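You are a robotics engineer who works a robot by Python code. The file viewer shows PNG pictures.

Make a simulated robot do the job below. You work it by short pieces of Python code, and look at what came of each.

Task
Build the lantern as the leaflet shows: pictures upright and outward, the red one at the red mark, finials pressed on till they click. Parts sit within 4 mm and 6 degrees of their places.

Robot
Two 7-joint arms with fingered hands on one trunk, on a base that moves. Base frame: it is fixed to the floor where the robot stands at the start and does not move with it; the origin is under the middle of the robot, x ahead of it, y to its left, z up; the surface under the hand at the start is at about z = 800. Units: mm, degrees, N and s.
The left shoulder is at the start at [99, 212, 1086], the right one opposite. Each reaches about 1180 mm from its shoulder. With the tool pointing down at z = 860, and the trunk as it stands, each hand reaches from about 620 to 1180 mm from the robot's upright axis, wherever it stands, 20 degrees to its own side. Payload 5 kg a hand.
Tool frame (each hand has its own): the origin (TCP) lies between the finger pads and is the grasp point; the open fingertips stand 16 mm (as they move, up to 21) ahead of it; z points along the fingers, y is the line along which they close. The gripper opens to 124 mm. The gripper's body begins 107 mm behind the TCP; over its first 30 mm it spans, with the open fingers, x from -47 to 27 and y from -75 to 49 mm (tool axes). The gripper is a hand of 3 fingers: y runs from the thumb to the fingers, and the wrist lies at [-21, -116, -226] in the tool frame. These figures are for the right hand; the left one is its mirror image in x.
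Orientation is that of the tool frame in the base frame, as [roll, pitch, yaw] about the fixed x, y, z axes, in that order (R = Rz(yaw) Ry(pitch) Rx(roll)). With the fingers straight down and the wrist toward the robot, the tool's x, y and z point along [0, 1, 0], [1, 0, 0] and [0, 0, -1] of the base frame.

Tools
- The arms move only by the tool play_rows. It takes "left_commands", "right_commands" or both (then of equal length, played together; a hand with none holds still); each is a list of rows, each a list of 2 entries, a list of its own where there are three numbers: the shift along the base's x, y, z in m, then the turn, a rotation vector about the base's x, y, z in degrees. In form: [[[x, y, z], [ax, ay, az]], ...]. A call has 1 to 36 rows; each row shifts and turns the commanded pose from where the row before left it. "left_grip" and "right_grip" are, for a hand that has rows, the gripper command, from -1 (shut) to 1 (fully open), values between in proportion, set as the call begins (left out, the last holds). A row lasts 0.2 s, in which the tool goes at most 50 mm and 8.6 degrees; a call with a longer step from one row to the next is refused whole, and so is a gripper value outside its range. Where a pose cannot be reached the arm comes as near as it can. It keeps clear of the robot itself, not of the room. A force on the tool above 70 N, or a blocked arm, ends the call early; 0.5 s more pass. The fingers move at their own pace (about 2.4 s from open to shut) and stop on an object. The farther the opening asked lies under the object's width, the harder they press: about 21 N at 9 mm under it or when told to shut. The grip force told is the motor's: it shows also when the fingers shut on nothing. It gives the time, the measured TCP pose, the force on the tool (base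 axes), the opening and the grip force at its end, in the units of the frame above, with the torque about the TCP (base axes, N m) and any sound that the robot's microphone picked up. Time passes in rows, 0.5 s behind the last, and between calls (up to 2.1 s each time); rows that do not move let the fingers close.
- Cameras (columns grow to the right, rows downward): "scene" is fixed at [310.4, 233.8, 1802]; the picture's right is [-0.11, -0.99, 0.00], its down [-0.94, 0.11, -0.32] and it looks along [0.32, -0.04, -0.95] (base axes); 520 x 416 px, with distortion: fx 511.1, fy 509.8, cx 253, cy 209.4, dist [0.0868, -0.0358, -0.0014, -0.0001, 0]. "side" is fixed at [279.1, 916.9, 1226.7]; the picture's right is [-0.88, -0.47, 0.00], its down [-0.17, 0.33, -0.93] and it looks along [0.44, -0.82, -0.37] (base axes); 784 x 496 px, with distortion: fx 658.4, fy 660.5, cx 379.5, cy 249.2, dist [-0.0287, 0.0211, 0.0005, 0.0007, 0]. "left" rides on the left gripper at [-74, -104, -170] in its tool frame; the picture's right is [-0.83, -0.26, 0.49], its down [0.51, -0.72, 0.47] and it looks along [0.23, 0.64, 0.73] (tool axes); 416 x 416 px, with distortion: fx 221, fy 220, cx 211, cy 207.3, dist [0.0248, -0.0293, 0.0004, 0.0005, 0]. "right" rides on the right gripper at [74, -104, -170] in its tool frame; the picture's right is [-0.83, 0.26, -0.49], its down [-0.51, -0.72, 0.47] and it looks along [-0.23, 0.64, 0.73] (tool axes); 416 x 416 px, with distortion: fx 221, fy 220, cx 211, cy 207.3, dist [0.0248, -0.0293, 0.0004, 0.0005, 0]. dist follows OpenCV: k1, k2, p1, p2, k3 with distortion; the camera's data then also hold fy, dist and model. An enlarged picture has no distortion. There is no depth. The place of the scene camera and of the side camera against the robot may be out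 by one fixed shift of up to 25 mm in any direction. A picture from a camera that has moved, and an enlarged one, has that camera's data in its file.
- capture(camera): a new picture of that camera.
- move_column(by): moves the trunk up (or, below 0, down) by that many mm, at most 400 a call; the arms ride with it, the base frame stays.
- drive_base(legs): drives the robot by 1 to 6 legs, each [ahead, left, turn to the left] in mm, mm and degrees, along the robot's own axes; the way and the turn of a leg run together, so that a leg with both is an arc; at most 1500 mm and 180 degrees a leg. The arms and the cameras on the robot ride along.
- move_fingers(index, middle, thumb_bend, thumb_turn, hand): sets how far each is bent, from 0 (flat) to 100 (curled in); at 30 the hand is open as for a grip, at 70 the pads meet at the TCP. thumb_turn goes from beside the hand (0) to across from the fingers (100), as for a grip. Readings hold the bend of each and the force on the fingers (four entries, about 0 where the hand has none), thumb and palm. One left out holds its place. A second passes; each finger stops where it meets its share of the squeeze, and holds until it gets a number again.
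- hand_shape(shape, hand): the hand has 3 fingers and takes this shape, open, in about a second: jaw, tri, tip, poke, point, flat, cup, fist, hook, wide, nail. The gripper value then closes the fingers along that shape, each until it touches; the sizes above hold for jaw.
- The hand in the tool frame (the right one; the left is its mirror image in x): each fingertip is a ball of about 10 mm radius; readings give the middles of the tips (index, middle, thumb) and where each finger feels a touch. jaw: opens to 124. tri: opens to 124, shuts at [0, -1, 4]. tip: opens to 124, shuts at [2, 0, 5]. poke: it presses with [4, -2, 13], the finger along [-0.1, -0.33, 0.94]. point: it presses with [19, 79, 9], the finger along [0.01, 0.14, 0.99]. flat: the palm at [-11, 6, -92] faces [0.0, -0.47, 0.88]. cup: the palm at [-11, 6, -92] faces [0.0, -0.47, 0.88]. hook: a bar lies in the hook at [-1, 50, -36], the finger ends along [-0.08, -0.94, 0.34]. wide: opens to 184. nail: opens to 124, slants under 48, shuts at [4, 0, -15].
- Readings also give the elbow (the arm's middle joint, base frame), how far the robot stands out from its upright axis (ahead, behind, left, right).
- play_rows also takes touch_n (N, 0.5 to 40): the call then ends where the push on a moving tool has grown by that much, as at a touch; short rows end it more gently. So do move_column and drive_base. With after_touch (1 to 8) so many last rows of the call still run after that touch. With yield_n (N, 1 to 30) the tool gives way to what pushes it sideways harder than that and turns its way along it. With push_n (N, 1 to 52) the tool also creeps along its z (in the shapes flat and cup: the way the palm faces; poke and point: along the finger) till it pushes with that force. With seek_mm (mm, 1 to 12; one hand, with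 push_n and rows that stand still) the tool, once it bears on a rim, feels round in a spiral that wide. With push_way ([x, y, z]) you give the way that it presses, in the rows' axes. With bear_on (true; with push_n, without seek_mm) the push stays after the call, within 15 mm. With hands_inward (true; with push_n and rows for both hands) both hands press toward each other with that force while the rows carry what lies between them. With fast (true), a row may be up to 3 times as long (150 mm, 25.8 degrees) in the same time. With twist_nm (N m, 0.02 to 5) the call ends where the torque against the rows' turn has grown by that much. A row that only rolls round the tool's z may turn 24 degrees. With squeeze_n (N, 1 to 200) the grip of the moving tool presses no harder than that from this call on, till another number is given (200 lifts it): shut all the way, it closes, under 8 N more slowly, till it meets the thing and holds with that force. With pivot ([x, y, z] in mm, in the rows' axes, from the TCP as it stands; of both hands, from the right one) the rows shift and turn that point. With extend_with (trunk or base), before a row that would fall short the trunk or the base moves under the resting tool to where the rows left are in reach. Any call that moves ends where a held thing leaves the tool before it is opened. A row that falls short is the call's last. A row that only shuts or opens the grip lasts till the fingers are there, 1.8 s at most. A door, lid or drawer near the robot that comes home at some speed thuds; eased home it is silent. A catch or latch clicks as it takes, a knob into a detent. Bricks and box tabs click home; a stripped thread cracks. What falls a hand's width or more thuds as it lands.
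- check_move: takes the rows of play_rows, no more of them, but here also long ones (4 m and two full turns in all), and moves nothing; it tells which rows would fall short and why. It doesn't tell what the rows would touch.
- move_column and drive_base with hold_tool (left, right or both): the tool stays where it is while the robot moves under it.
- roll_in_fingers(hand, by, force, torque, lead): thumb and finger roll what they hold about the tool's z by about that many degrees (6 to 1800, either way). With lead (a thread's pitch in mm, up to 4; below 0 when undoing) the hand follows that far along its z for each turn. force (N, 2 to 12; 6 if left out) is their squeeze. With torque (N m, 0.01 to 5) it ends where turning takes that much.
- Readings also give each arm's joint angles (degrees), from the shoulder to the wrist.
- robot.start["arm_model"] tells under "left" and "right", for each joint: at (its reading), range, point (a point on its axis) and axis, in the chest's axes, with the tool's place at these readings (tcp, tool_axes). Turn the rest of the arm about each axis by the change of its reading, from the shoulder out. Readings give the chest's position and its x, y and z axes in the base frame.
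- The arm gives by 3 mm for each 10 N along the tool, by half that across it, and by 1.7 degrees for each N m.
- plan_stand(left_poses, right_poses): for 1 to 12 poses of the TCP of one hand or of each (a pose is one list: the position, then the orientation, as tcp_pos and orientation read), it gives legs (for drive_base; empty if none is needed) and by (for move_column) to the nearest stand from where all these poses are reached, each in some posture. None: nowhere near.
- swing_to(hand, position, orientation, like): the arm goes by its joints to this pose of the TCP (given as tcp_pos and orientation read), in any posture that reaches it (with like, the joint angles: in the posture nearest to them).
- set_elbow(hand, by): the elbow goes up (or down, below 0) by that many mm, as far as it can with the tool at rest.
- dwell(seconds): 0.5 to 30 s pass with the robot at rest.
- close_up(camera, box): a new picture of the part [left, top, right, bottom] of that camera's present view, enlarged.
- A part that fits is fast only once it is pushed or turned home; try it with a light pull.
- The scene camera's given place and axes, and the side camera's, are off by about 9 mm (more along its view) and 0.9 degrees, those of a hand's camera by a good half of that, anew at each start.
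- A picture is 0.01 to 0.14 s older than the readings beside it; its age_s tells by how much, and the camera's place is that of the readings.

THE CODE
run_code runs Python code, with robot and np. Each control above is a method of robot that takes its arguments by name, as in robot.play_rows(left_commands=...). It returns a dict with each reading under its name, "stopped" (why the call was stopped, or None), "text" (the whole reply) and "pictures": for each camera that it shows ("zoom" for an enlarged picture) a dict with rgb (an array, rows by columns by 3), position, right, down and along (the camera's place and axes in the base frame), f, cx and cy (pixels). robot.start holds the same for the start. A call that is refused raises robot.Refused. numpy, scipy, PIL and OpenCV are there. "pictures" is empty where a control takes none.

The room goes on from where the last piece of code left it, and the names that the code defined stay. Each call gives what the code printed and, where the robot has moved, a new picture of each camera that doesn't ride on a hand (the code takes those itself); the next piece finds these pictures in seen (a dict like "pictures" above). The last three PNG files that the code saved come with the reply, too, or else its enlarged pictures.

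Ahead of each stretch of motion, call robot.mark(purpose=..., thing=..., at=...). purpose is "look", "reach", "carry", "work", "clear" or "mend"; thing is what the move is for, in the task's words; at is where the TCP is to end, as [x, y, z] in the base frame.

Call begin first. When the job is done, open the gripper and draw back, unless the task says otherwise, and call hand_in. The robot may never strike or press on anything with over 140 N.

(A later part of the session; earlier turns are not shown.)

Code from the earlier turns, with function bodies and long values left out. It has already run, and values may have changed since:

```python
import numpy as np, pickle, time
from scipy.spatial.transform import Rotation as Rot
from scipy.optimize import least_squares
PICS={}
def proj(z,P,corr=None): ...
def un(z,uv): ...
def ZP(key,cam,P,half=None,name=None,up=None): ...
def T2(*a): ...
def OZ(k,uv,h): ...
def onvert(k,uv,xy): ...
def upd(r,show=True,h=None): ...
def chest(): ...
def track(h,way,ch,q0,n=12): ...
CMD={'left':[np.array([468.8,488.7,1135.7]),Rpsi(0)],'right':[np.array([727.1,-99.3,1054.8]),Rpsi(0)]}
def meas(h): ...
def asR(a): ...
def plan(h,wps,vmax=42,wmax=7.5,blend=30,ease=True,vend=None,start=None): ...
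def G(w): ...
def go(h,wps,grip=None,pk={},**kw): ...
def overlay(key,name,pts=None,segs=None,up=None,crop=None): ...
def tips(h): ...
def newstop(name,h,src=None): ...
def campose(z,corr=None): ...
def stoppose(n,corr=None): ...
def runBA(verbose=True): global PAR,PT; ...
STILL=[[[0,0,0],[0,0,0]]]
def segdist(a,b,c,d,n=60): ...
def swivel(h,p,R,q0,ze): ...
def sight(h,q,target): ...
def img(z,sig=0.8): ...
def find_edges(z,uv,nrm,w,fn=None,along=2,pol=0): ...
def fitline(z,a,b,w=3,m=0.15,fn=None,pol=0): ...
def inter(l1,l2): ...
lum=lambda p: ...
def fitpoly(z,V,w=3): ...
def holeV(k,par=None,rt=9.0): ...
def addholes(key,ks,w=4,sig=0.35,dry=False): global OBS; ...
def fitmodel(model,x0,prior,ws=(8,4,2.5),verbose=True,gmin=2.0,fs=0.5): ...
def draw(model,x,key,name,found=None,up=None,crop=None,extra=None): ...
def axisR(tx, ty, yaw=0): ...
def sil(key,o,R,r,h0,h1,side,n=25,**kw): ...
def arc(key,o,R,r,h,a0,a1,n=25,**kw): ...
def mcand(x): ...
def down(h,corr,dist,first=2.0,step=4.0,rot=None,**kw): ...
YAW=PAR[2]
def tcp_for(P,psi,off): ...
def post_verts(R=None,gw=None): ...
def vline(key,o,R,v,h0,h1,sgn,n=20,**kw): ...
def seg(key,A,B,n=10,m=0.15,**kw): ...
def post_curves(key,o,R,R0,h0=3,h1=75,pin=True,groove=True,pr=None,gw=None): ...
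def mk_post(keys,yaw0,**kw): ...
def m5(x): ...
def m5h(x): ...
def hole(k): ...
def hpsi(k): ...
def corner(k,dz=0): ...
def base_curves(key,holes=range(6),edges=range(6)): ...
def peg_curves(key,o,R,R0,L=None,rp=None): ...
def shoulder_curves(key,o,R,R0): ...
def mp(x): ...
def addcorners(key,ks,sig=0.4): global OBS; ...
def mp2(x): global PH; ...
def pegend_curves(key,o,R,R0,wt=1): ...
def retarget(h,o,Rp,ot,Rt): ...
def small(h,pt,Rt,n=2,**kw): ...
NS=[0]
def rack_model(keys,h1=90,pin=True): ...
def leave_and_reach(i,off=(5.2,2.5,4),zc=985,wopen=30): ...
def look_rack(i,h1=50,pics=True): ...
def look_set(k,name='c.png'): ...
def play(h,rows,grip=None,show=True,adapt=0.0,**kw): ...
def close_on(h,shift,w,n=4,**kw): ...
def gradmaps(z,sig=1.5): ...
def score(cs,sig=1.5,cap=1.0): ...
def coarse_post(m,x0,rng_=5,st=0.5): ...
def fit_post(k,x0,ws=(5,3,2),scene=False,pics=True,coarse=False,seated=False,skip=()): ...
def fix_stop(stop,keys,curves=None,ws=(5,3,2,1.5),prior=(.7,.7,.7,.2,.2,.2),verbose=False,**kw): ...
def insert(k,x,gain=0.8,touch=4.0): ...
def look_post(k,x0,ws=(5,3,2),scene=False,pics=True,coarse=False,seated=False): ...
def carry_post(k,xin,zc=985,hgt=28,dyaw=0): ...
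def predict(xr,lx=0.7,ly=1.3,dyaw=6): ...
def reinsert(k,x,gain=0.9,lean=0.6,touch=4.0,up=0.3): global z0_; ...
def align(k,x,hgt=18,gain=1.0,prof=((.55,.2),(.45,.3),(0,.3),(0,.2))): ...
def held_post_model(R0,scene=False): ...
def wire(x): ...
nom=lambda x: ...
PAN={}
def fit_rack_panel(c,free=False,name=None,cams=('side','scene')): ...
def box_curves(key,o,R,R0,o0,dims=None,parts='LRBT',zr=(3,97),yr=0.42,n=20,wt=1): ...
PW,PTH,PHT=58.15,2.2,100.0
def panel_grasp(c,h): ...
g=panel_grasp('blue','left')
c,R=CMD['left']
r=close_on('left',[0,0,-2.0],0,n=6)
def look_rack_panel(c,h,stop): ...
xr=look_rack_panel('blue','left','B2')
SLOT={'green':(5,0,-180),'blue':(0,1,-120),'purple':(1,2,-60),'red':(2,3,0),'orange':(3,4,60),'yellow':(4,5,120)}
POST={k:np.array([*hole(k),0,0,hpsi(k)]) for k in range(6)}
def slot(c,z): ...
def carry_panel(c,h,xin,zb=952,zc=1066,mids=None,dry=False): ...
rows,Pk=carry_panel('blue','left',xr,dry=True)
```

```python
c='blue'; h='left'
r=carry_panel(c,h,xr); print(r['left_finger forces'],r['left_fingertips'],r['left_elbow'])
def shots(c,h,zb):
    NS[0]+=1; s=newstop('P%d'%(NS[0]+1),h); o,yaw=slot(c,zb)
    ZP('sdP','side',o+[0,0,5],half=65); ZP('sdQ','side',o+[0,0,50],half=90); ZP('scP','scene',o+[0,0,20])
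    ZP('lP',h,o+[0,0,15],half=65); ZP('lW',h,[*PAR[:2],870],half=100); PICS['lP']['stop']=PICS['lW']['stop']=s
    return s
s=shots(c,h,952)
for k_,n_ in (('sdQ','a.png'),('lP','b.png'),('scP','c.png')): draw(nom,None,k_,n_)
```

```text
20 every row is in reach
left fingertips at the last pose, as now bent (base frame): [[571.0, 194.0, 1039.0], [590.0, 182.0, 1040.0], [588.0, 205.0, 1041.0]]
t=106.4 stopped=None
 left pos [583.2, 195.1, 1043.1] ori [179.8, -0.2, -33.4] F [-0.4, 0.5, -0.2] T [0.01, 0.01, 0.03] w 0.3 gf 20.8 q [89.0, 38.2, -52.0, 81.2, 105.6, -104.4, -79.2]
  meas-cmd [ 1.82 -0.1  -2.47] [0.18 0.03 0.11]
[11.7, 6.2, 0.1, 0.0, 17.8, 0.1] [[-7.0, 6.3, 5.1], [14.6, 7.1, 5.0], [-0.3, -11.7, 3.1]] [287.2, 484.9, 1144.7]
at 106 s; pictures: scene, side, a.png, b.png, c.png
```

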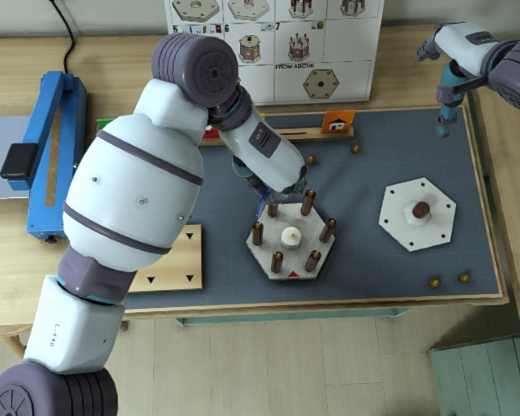

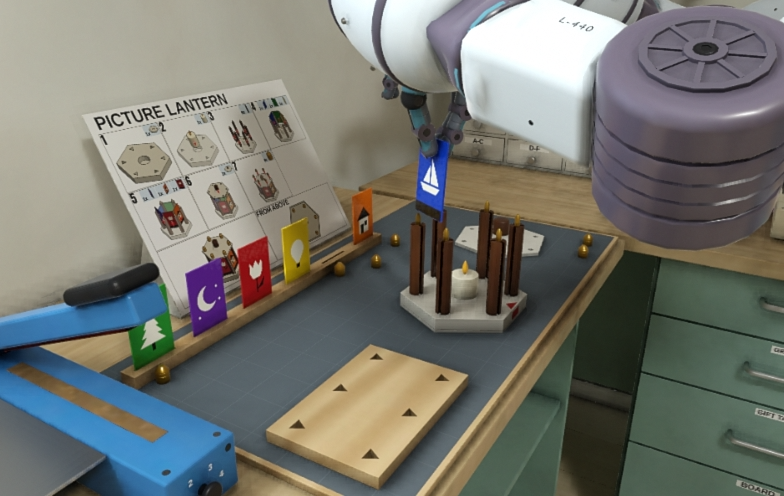

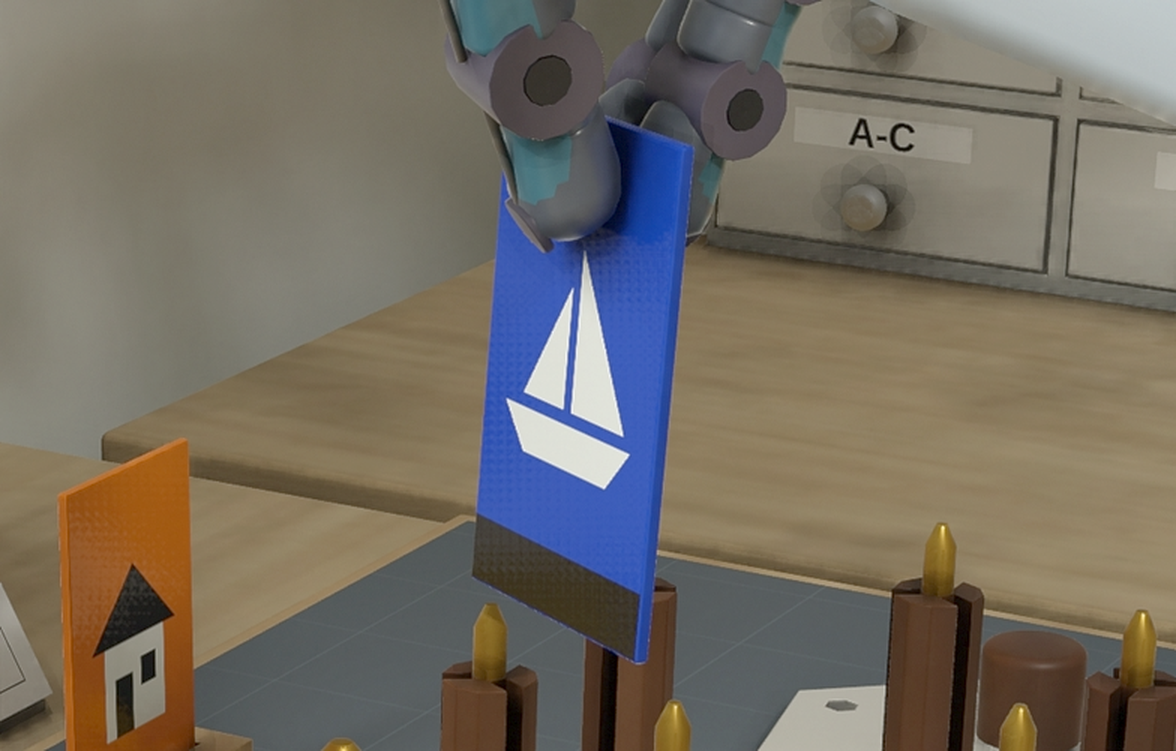

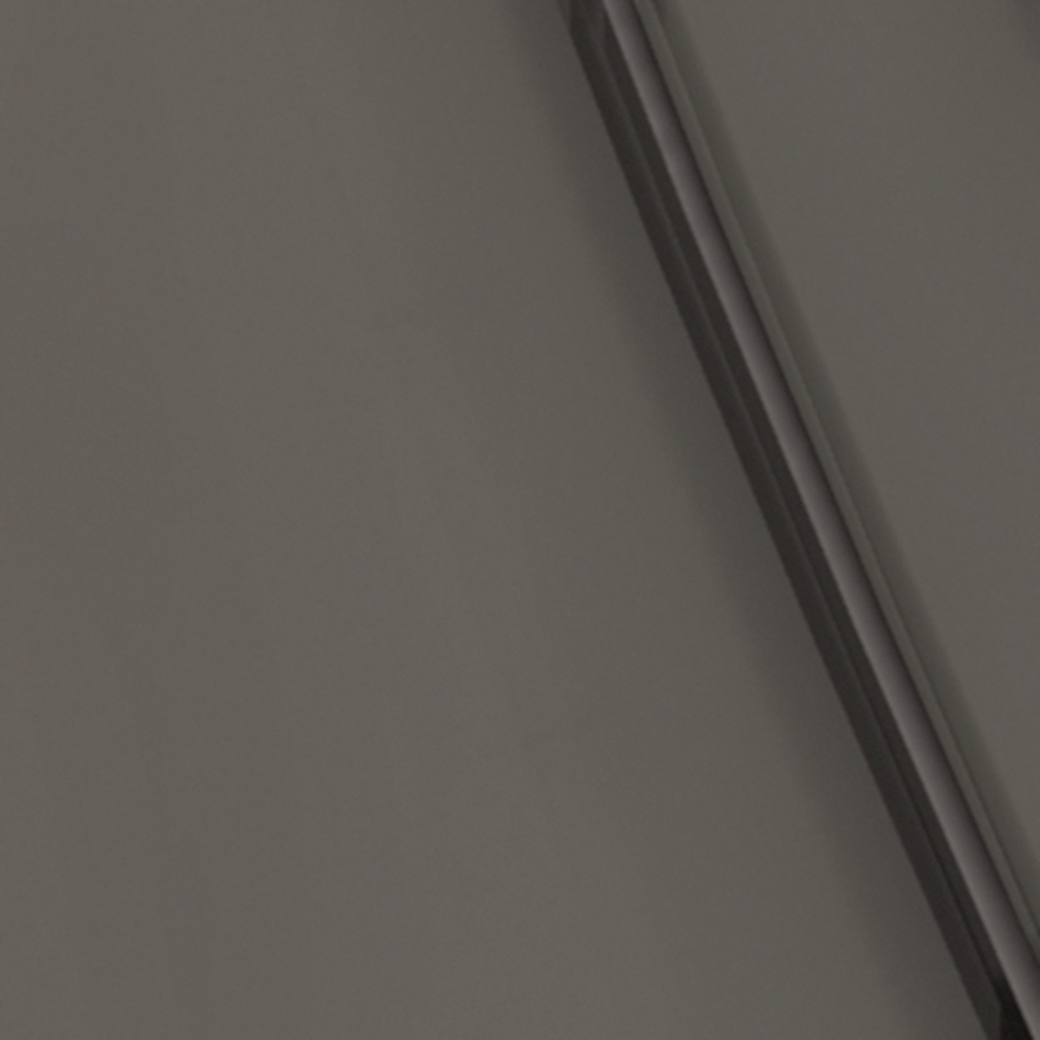

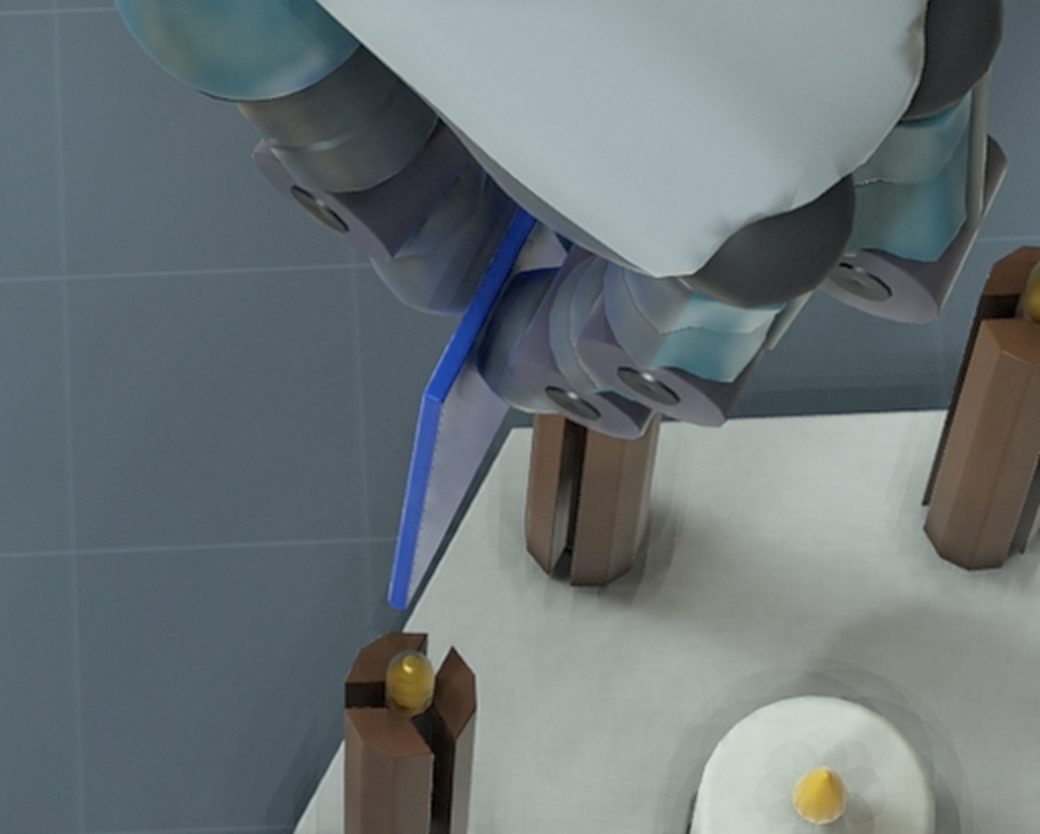

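```python
def panel_model(x0,keys):
    R0=axisR(*x0[3:6]); o0=np.array(x0[:3])
    def m(x):
        R=axisR(*x[3:6]); o=x[:3]; dims=(PW,PTH,x[6]) if len(x)>6 else None
        return sum([box_curves(k,o,R,R0,o0,dims,parts,zr,n=n) for k,(parts,zr,n) in keys.items()],[])
    return m
def coarse_panel(m,x0,rn=6,ry=4,sh=(0,)):
    x0=np.array(x0,float); R0=axisR(*x0[3:6]); gp=x0[:3]+R0@[0,0,90]; n=R0[:,0]; t=R0[:,1]; best=(-1,None)
    for s_ in sh:
      for a in np.arange(-rn,rn+.01,.5):
        for b in (-1.5,-.75,0,.75,1.5):
            for w in np.arange(-ry,ry+.01,1.0):
                x=x0.copy(); x[3:5]+=(n*a+t*b)[:2]; x[5]+=w; x[:3]=gp+n*s_-axisR(*x[3:6])@[0,0,90]; s=score(m(x),2.0)
                if s>best[0]: best=(s,x)
    return best[1]
def report(c,x):
    o,yaw=slot(c,x[2]); R=axisR(0,0,yaw); e=(x[:3]-o)@R; l=np.array([x[3],x[4],0])@R
    print('%s: bottom z %.2f | off inward %.2f along %.2f | lean inward %.2f along %.2f | yaw err %.2f'%(c,x[2],e[0],e[1],l[0],l[1],x[5]-yaw))
def fit_panel(c,x0,keys,coarse=False,ws=(6,4,2.5,2),free=False,pics=('sdQ','scP'),**kw):
    x0=np.array(x0,float)
    if coarse: x0=coarse_panel(panel_model(x0,keys),x0,**kw); report(c,x0)
    for it in range(2):
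        m=panel_model(x0,keys); x,sd,f=fitmodel(m,np.r_[x0[:6],PHT] if free else x0[:6],[3,3,3,3,3,4]+([1] if free else []),ws=ws if it==0 else (3,2),verbose=False); x0=x
    print('  '+' '.join('%s:%s %d/%d'%(cc['key'],cc['nm'],(np.abs(((proj(PICS[cc['key']],cc['P'])-p)*n).sum(1))[kk]<1).sum(),len(kk)) for cc,(p,n,kk) in zip(m(x),f)))
    print(x,'sd',sd); report(c,x)
    for k_,n_ in zip(pics,('a.png','b.png','c.png')):
        a,b,_=SLOT[c]; ex=[[POST[j][:3]+axisR(*POST[j][3:6])@[0,0,zz] for zz in (100,116.3)] for j in(a,b)]
        draw(m,x,k_,n_,extra=ex)
    return x
KEYS={'sdQ':('LRB',(3,75),24),'sdP':('LRB',(3,45),20),'scP':('LRBT',(3,97),24)}
o,yaw=slot(c,950)
x=fit_panel(c,[o[0]+1.5,o[1],o[2],0,0,yaw],KEYS,coarse=True,sh=(-1,0,1))
```

```text
blue: bottom z 950.13 | off inward -4.53 along 2.44 | lean inward 3.00 along -0.75 | yaw err 2.00
  sdQ:R 24/24 sdQ:L 23/24 sdQ:B 5/24 sdP:R 19/20 sdP:L 19/20 sdP:B 4/20 scP:L 2/24 scP:B 13/24 scP:R 24/24 scP:T 12/24
[ 590.08  195.41  949.66   -1.83   -2.11 -121.25] sd [0.05 0.06 0.1  0.07 0.06 0.04]
blue: bottom z 949.66 | off inward -4.22 along 2.44 | lean inward 2.77 along -0.39 | yaw err 1.78
at 106 s; pictures: a.png, b.png
```

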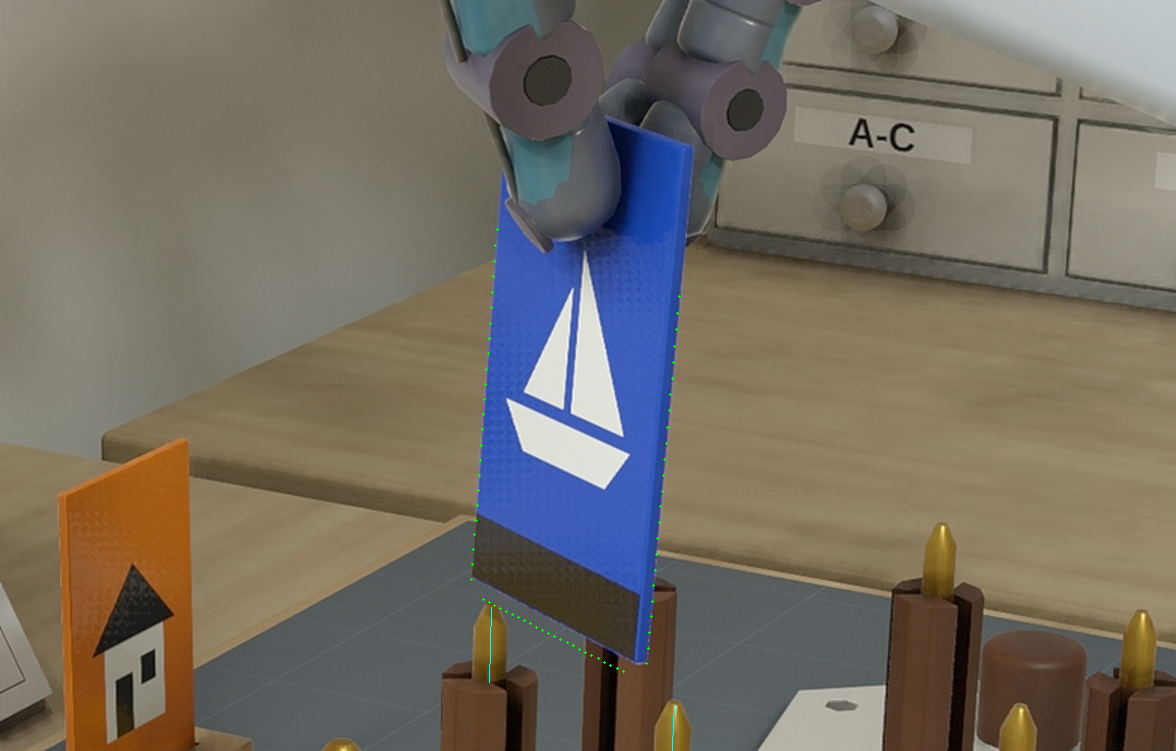

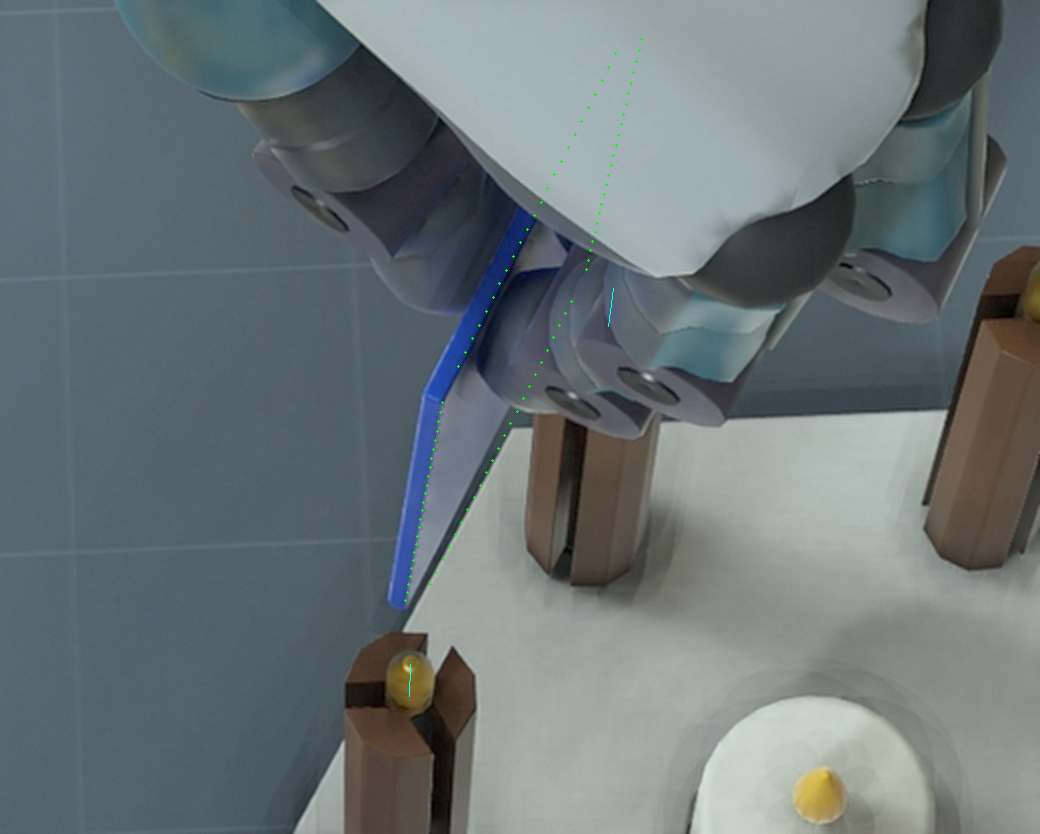

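```python
def init_pts(x0,pts,prior=(5,5,5,5,5,8)):
    x0=np.array(x0[:6],float)
    def res(x):
        R=axisR(*x[3:6]); return np.concatenate([proj(PICS[k],x[:3]+R@np.array(P,float))-un(PICS[k],uv) for k,P,uv in pts]+[(x-x0)/np.array(prior)*0.5])
    s=least_squares(res,x0); print('init',s.x,'res',np.abs(s.fun[:-6]).max().round(1)); return s.x
w2=29.1
x1=init_pts(x,[('sdQ',[-1.4,w2,0],(472,576)),('sdQ',[0,-w2,0],(641,662)),('sdQ',[0,-w2,99],(688,150)),('scP',[0,-w2,0],(397,603)),('scP',[0,-w2,99],(433,399))])
KEYS={'sdQ':('LRB',(3,75),24),'sdP':('LRB',(3,45),20),'scP':('RBT',(3,97),24)}
x=fit_panel(c,x1,KEYS,ws=(3,2.5,2),free=True)
```

```text
init [ 589.33  196.97  953.96   -2.09   -2.03 -122.48] res 0.9
  sdQ:R 24/24 sdQ:L 24/24 sdQ:B 21/24 sdP:R 20/20 sdP:L 20/20 sdP:B 19/20 scP:B 5/24 scP:R 24/24 scP:T 14/24
[ 588.69  198.27  954.08   -1.95   -1.93 -121.43   99.75] sd [0.05 0.08 0.04 0.05 0.07 0.04 0.64]
blue: bottom z 954.08 | off inward -5.86 along -0.28 | lean inward 2.68 along -0.58 | yaw err 1.59
at 106 s; pictures: a.png, b.png
```

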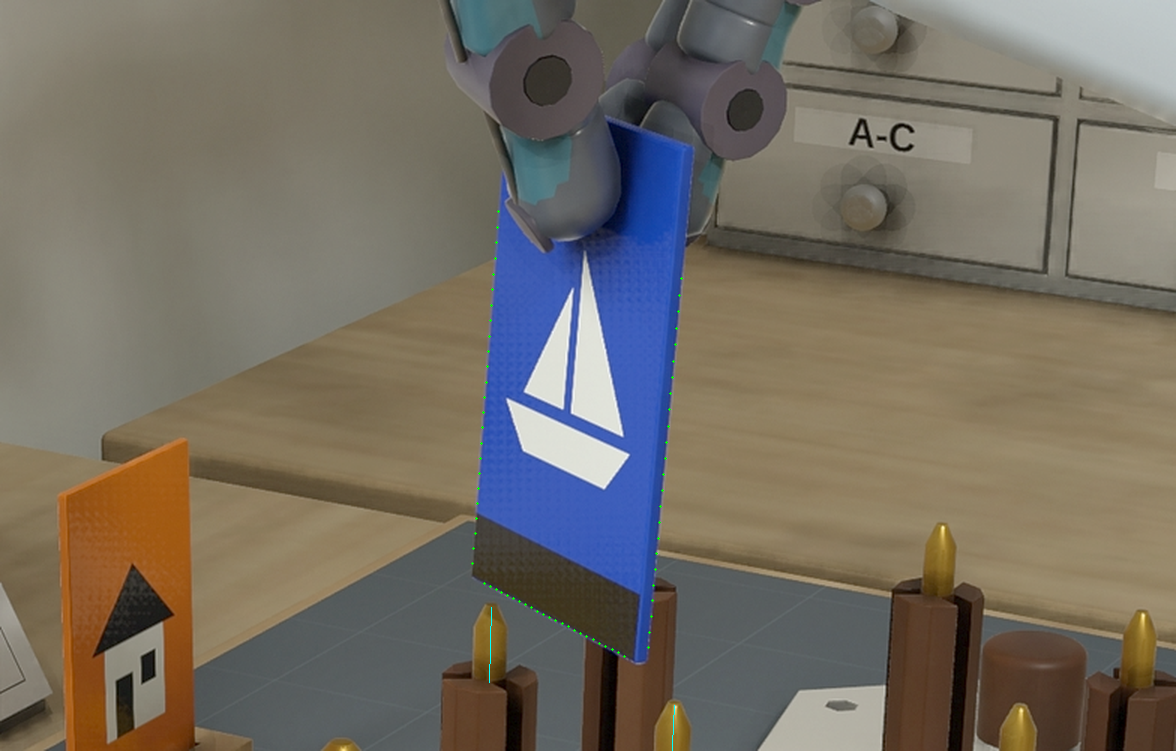

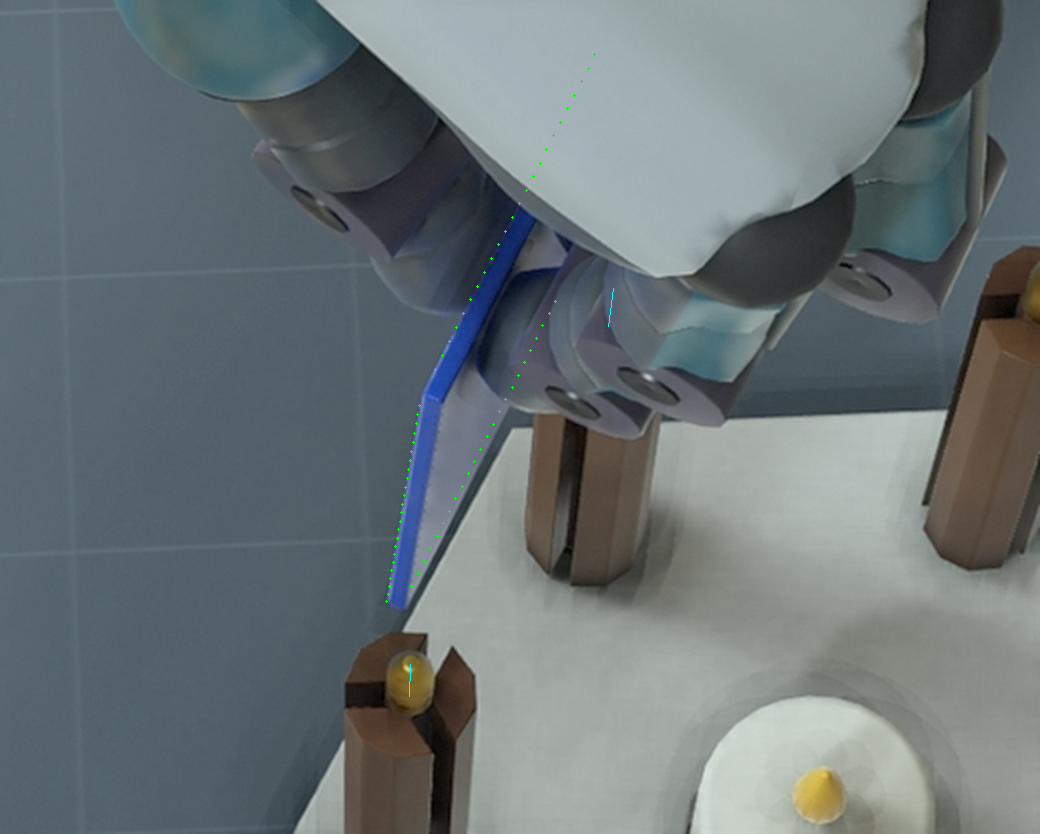

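```python
R0=axisR(*x[3:6]); o0=x[:3].copy()
def mfree(x):
    R=axisR(*x[3:6]); o=x[:3]
    cs=sum([box_curves(k,o,R,R0,o0,x[6:9],parts,zr,n=n) for k,(parts,zr,n) in KEYS.items()],[])
    cs.append(seg('sdQ',o+R@[x[7]/2,-27,x[8]],o+R@[x[7]/2,-8,x[8]],10,0,nm='Tside'))
    for cc in cs:
        if cc['key']=='scP' and cc['nm'] in 'BT': cc['P']=cc['P'][:13]; cc['T']=cc['T'][:13]
    return cs
xs=np.r_[x[:6],58.15,2.6,99]; xs[:3]+=R0@[0.4,0,0]
xf,sd,f=fitmodel(mfree,xs,[3,3,3,3,3,4,.3,1,2],ws=(4,3,2)); print(xf,sd); report(c,xf)
draw(mfree,xf,'scP','b.png',up=4,crop=(600,350,1300,1450)); draw(mfree,xf,'sdQ','a.png')
```

```text
sdQ R 24/24 in med 0.11
    sdQ L 24/24 in med 0.06
    sdQ B 21/24 in med -0.11
    sdP R 20/20 in med -0.13
    sdP L 20/20 in med -0.12
    sdP B 18/20 in med 0.14
    scP B 13/13 in med -0.03
    scP R 24/24 in med 0.02
    scP T 13/13 in med -0.16
    sdQ Tside 10/10 in med 0.01
[ 588.93  197.65  954.1    -1.87   -2.08 -122.01   57.69    3.16   99.53] [0.05 0.1  0.07 0.06 0.06 0.13 0.29 0.11 0.11]
blue: bottom z 954.10 | off inward -5.47 along 0.26 | lean inward 2.76 along -0.44 | yaw err 1.02
at 106 s; pictures: b.png, a.png
```

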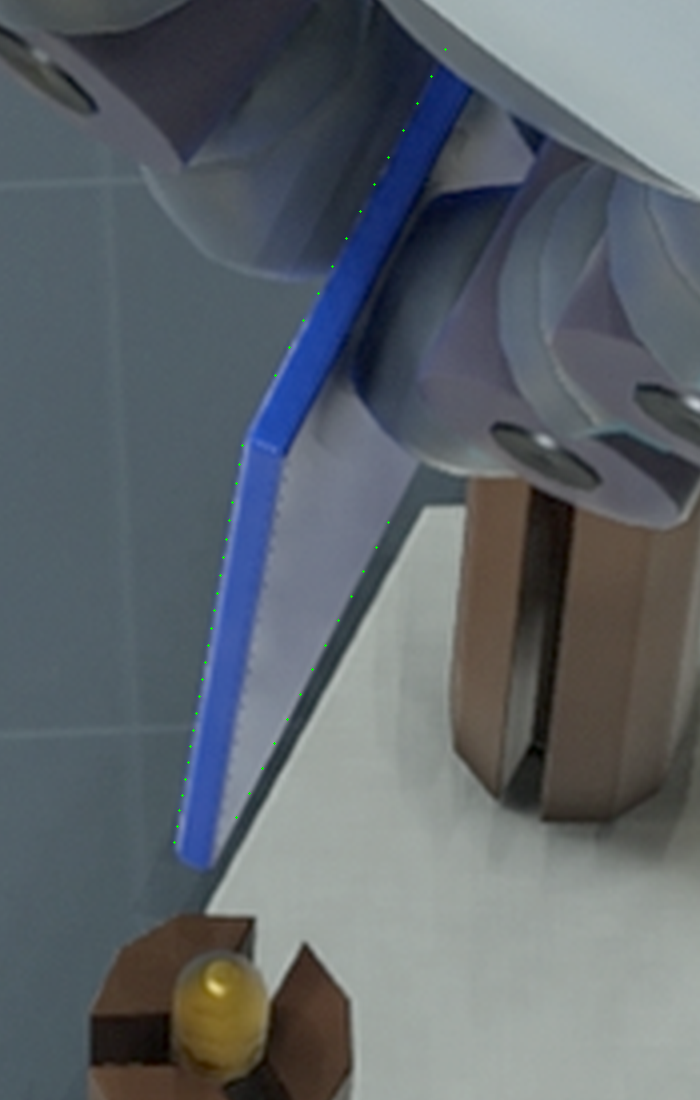

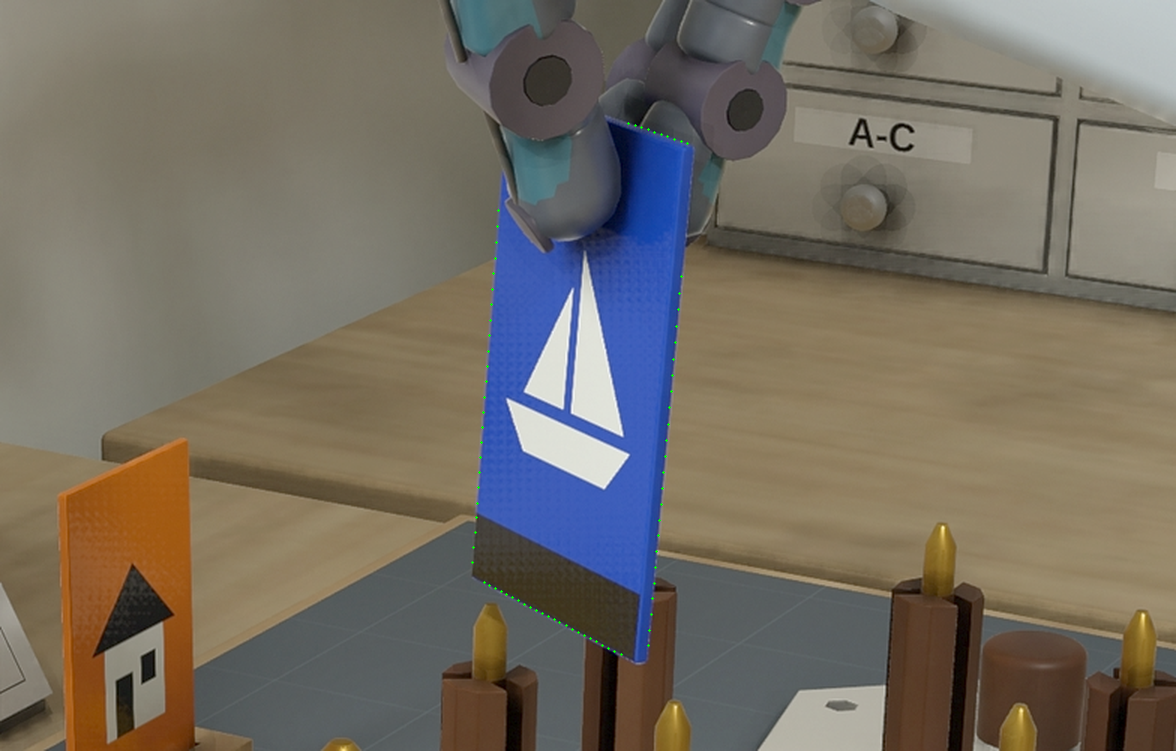

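```python
PW,PTH,PHT=57.7,3.05,99.5
def align_panel(c,h,x,zb=944.5,gain=1.0,prof=((.55,.1),(.45,.3),(0,.35),(0,.25))):
    p,R=CMD[h]; o,yaw=slot(c,zb)
    pt,Rt=retarget(h,x[:3],axisR(*x[3:6]),o,axisR((1-gain)*x[3],(1-gain)*x[4],yaw+(1-gain)*(x[5]-yaw)))
    w=Rot.from_matrix(Rt@R.T).as_rotvec(degrees=True); d=pt-p
    rows=[[(d*[f,f,g]/1000).tolist(),(w*f).tolist()] for f,g in prof]
    ck=robot.check_move(**{h+'_commands':rows+[[[0,0,-(zb-PAR[3]+1)/1000],[0,0,0]]]})
    if not ck['text'].startswith('every row is in reach'): raise RuntimeError(ck['text'])
    r=play(h,rows); print(r[h+'_finger forces']); shots(c,h,zb); return np.array([*o,0,0,yaw])
def sub(cs,rules):
    for cc in cs:
        s=rules.get(cc['key']+':'+cc['nm'])
        if s is not None: n=len(cc['P']); sl=slice(int(s[0]*n),int(s[1]*n)); cc['P']=cc['P'][sl]; cc['T']=cc['T'][sl]
    return cs
RULES={'scP:B':(0,.55),'scP:T':(0,.55)}
def panel_model(x0,keys):
    R0=axisR(*x0[3:6]); o0=np.array(x0[:3])
    def m(x):
        R=axisR(*x[3:6]); o=x[:3]; dims=(PW,PTH,x[6]) if len(x)>6 else None
        return sub(sum([box_curves(k,o,R,R0,o0,dims,parts,zr,n=n) for k,(parts,zr,n) in keys.items()],[]),RULES)
    return m
def coarse_xy(m,x0,r=2.5,rz=1.5,st=.5):
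    x0=np.array(x0,float); best=(-1,None)
    for a in np.arange(-r,r+.01,st):
        for b in np.arange(-r,r+.01,st):
            for dz in np.arange(-rz,rz+.01,st):
                x=x0+np.array([a,b,dz,0,0,0]); s=score(m(x),1.5)
                if s>best[0]: best=(s,x)
    return best[1]
x0=align_panel(c,h,xf[:6])
x0=coarse_xy(panel_model(x0,KEYS),x0); report(c,x0)
x=fit_panel(c,x0,KEYS,ws=(4,3,2))
```

```text
t=107.7 stopped=None
 left pos [581.1, 196.0, 1035.8] ori [177.2, 0.2, -34.4] F [0.8, 0.1, -0.9] T [0.0, 0.03, 0.0] w 0.3 gf 21.2 q [90.4, 38.7, -55.9, 78.9, 109.7, -103.1, -82.0]
  meas-cmd [-0.09  1.84 -0.4 ] [ 0.31 -0.07  0.12]
[11.7, 6.2, 0.2, 0.0, 18.0, 0.1]
blue: bottom z 945.00 | off inward -1.11 along -0.13 | lean inward 0.00 along 0.00 | yaw err 0.00
  sdQ:R 24/24 sdQ:L 24/24 sdQ:B 19/24 sdP:R 20/20 sdP:L 20/20 sdP:B 16/20 scP:B 13/13 scP:R 23/24 scP:T 12/13
[ 586.18  194.04  944.77    0.03   -0.04 -123.03] sd [0.05 0.06 0.04 0.06 0.05 0.04]
blue: bottom z 944.77 | off inward -0.94 along -0.08 | lean inward 0.01 along 0.05 | yaw err -0.00
at 108 s; pictures: scene, side, a.png, b.png
```

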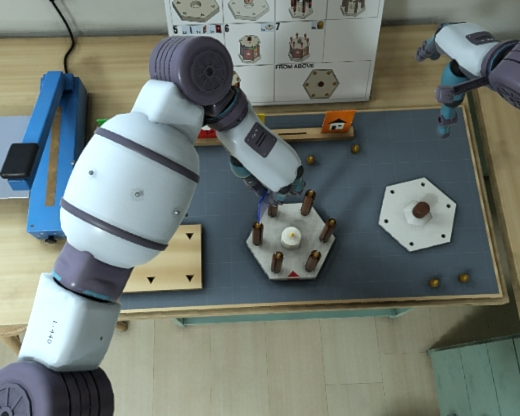

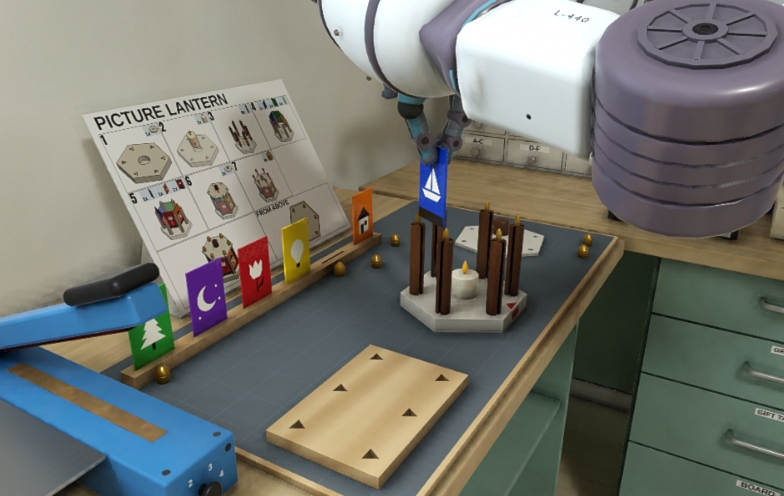

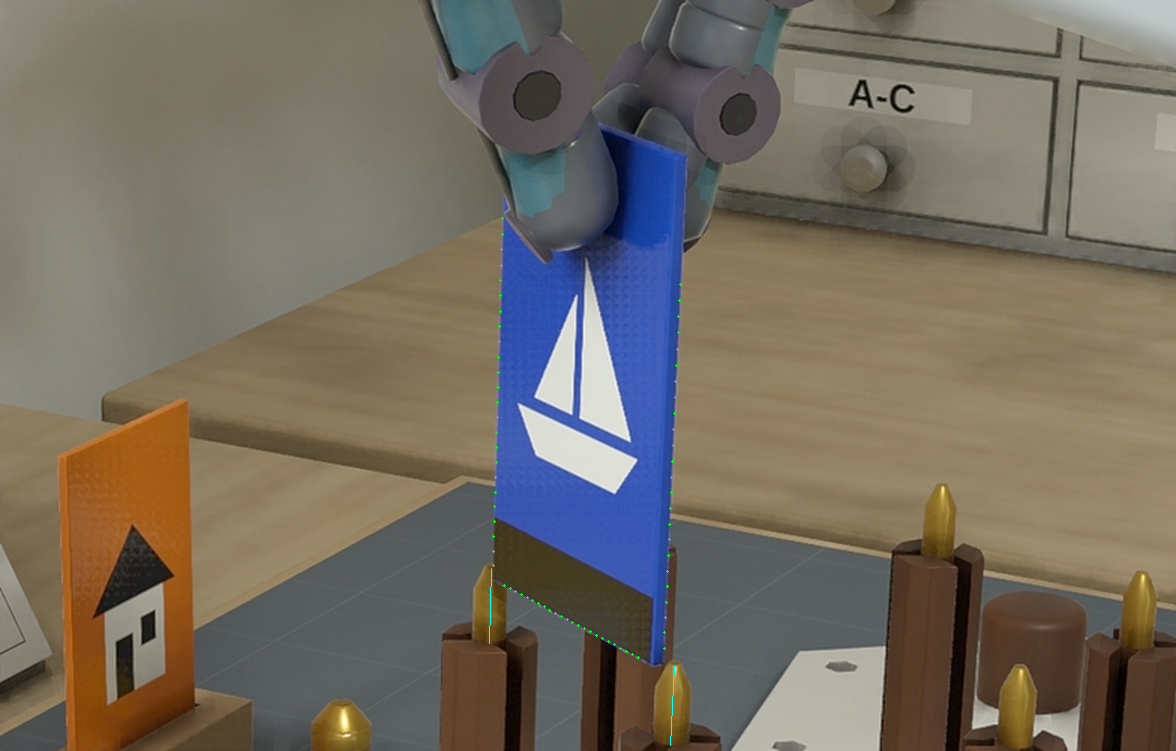

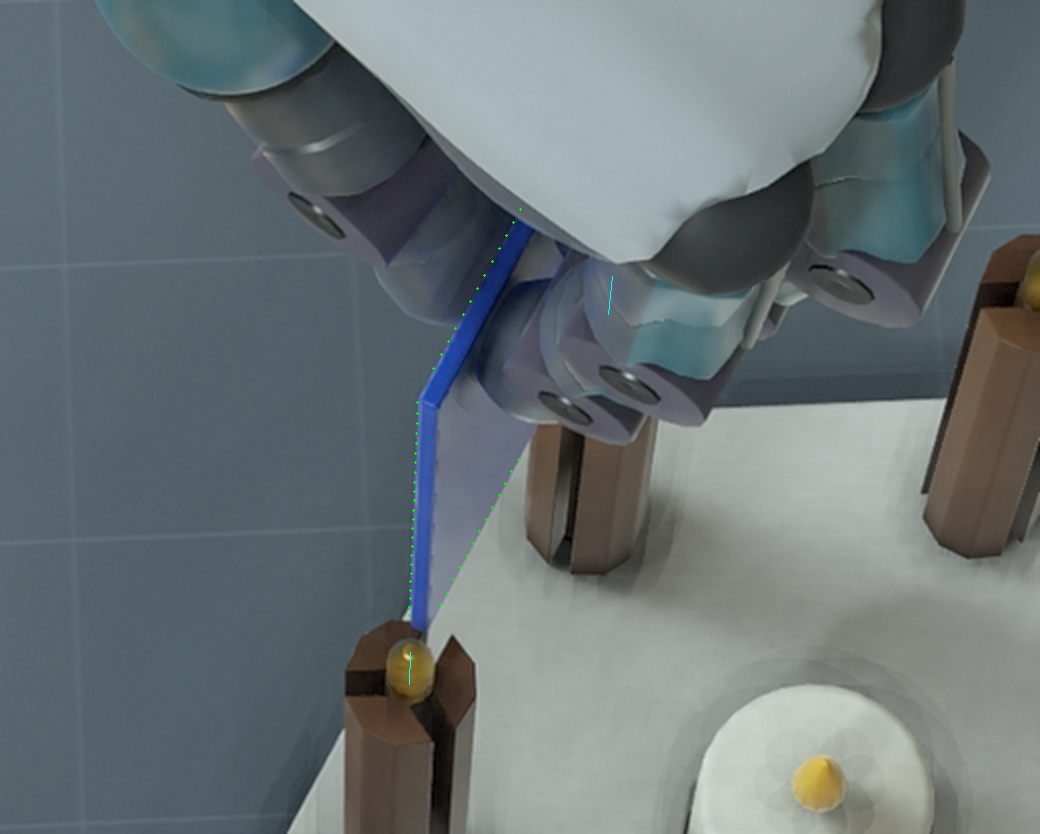

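```python
def slide_panel(c,h,x,gain=0.85,touch=4.0,over=1.2):
    o,yaw=slot(c,x[2]); e=(o-x[:3])[:2]*gain; dist=x[2]-PAR[3]+over; z0=CMD[h][0][2]
    n=int(np.ceil((dist-1.5)/5)); rows=[[[e[0]/1000,e[1]/1000,-0.0015],[0,0,float((yaw-x[5])*0.8)]]]+[[[0,0,-(dist-1.5)/n/1000],[0,0,0]]]*n
    r=play(h,rows,touch_n=touch); print(r[h+'_finger forces'])
    zb=x[2]-(z0-CMD[h][0][2]); print('expected bottom above base',zb-PAR[3])
    o,yaw=slot(c,max(zb,PAR[3])); ZP('sdQ','side',o+[0,0,55],half=90,name='a.png'); ZP('scP','scene',o+[0,0,60],name='b.png')
    return zb
zb=slide_panel(c,h,x)
```

```text
t=109.3 stopped=stopped in row 6 (left hand): the force on the tool changed by as much as was asked; the commanded pose now lies on the row's line, as far along as the tool got
 left pos [581.3, 193.9, 1022.6] ori [177.2, 0.2, -34.4] F [-0.8, -0.3, 0.6] T [0.02, -0.04, 0.0] w 0.3 gf 21.1 q [89.4, 38.6, -55.9, 78.9, 108.9, -102.5, -82.6]
  meas-cmd [ 0.49  0.44 -0.09] [ 0.31 -0.07  0.12]
[12.8, 6.9, 0.0, 0.1, 19.7, 0.0]
expected bottom above base 102.05152082906955
at 109 s; pictures: scene, side, a.png, b.png
```

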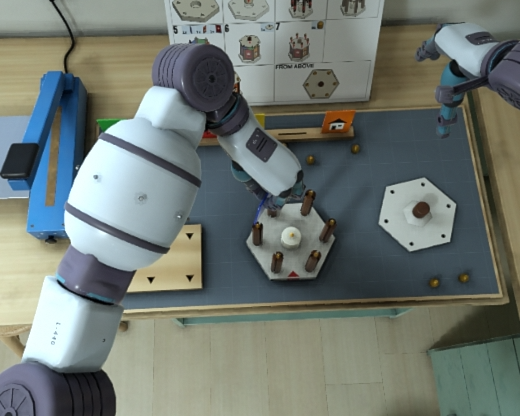

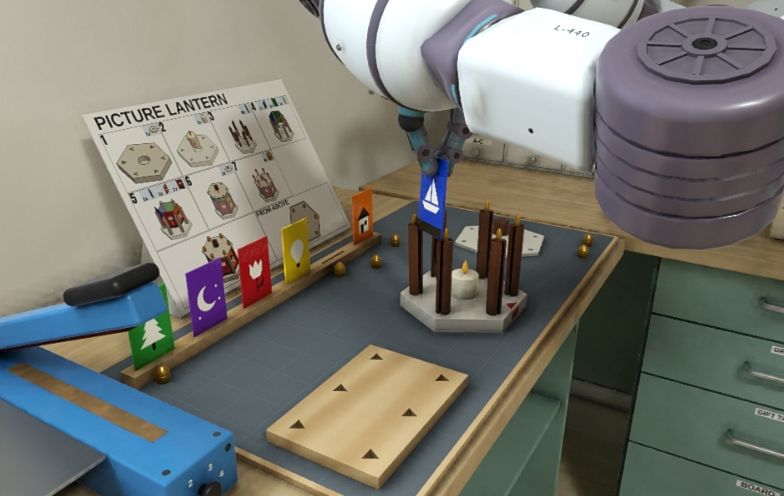

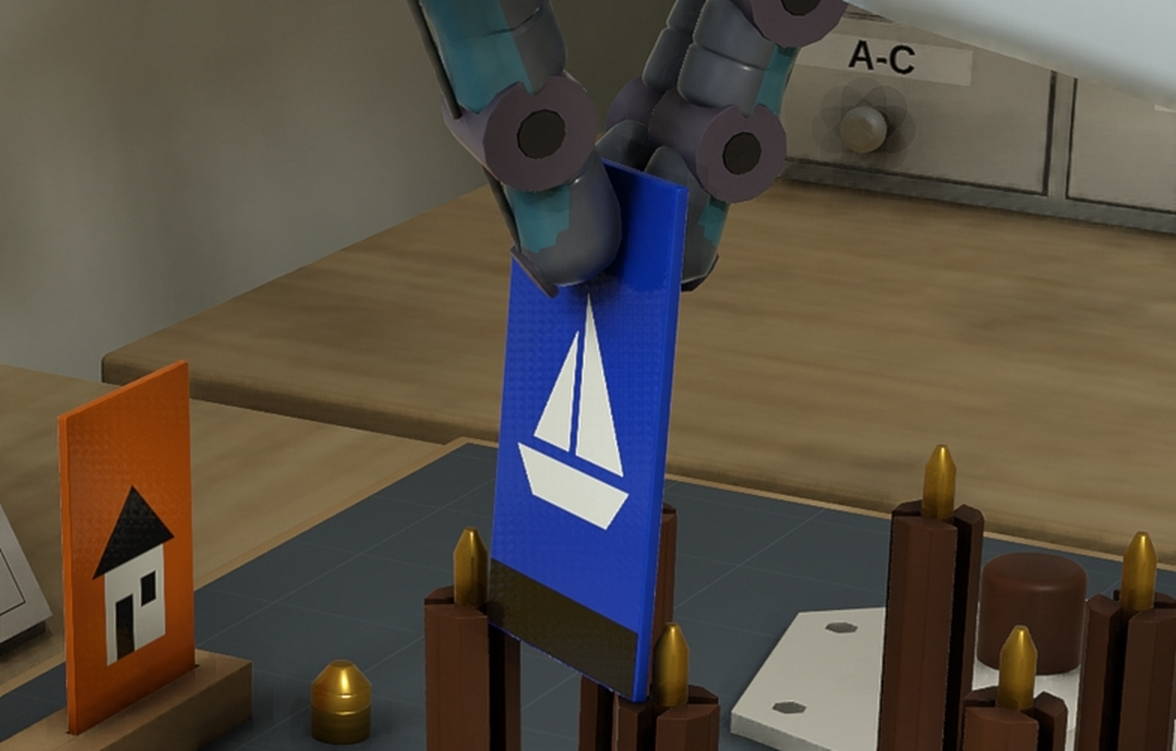

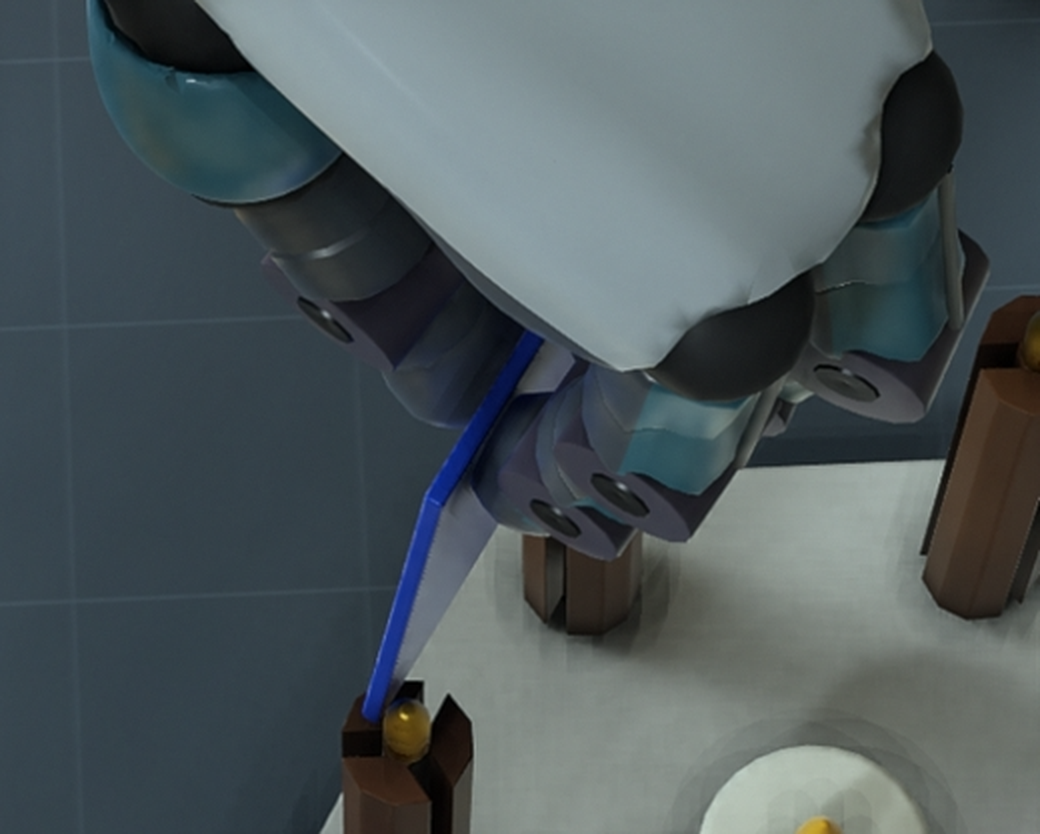

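```python
ZP('sdP','side',[585,195,930],half=40,name='a.png')
ZP('scX','scene',[560,211,930],half=20,name='b.png')
x1=init_pts(x,[('sdQ',[-1.4,w2,0],(488,622)),('sdQ',[0,-w2,0],(640,703)),('sdQ',[0,-w2,99.5],(683,189)),('scP',[0,-w2,0],(372,716)),('scP',[0,-w2,99.5],(435,500))])
KEYS2={'sdQ':('LRB',(3,70),24),'scP':('RBT',(3,97),24)}
xb=fit_panel(c,x1,KEYS2,ws=(3,2),pics=())
def fit_set(k,keys=('sdQ','scP'),h0=20,h1=92,x0=None):
    x0=POST[k] if x0 is None else x0
    R0=axisR(0,0,hpsi(k)); m=lambda x: sum([post_curves(kk,x[:3],axisR(*x[3:6]),R0,h0=h0,h1=h1) for kk in keys],[])
    x,sd,f=fitmodel(m,x0,[.2,.2,.1,2,2,3],ws=(6,3,2),verbose=False); print('post',k,x[:3]-hole(k),'lean',x[3:5],'yaw err %.1f'%(x[5]-hpsi(k))); return x
ZP('sdS','side',[585,195,890],half=80); ZP('scS','scene',[580,190,890])
fit_set(1,('sdS','scS')); fit_set(0,('sdS','scS'),x0=np.array([*hole(0),1.1,1.6,hpsi(0)]))
```

```text
init [ 585.72  199.28  929.88   -0.45   -4.65 -126.32] res 0.7
  sdQ:R 23/24 sdQ:L 22/24 sdQ:B 14/24 scP:B 13/13 scP:R 24/24 scP:T 12/13
[ 585.61  200.11  929.92   -0.46   -4.56 -125.68] sd [0.1  0.08 0.08 0.11 0.08 0.07]
blue: bottom z 929.92 | off inward -5.72 along -3.86 | lean inward 4.08 along 2.10 | yaw err -2.66
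post 1 [ 0.1  -0.49 -0.65] lean [0.16 0.42] yaw err 0.4
post 0 [-0.4   0.55 -0.81] lean [1.95 1.  ] yaw err -0.8
at 109 s; pictures: a.png, b.png
```

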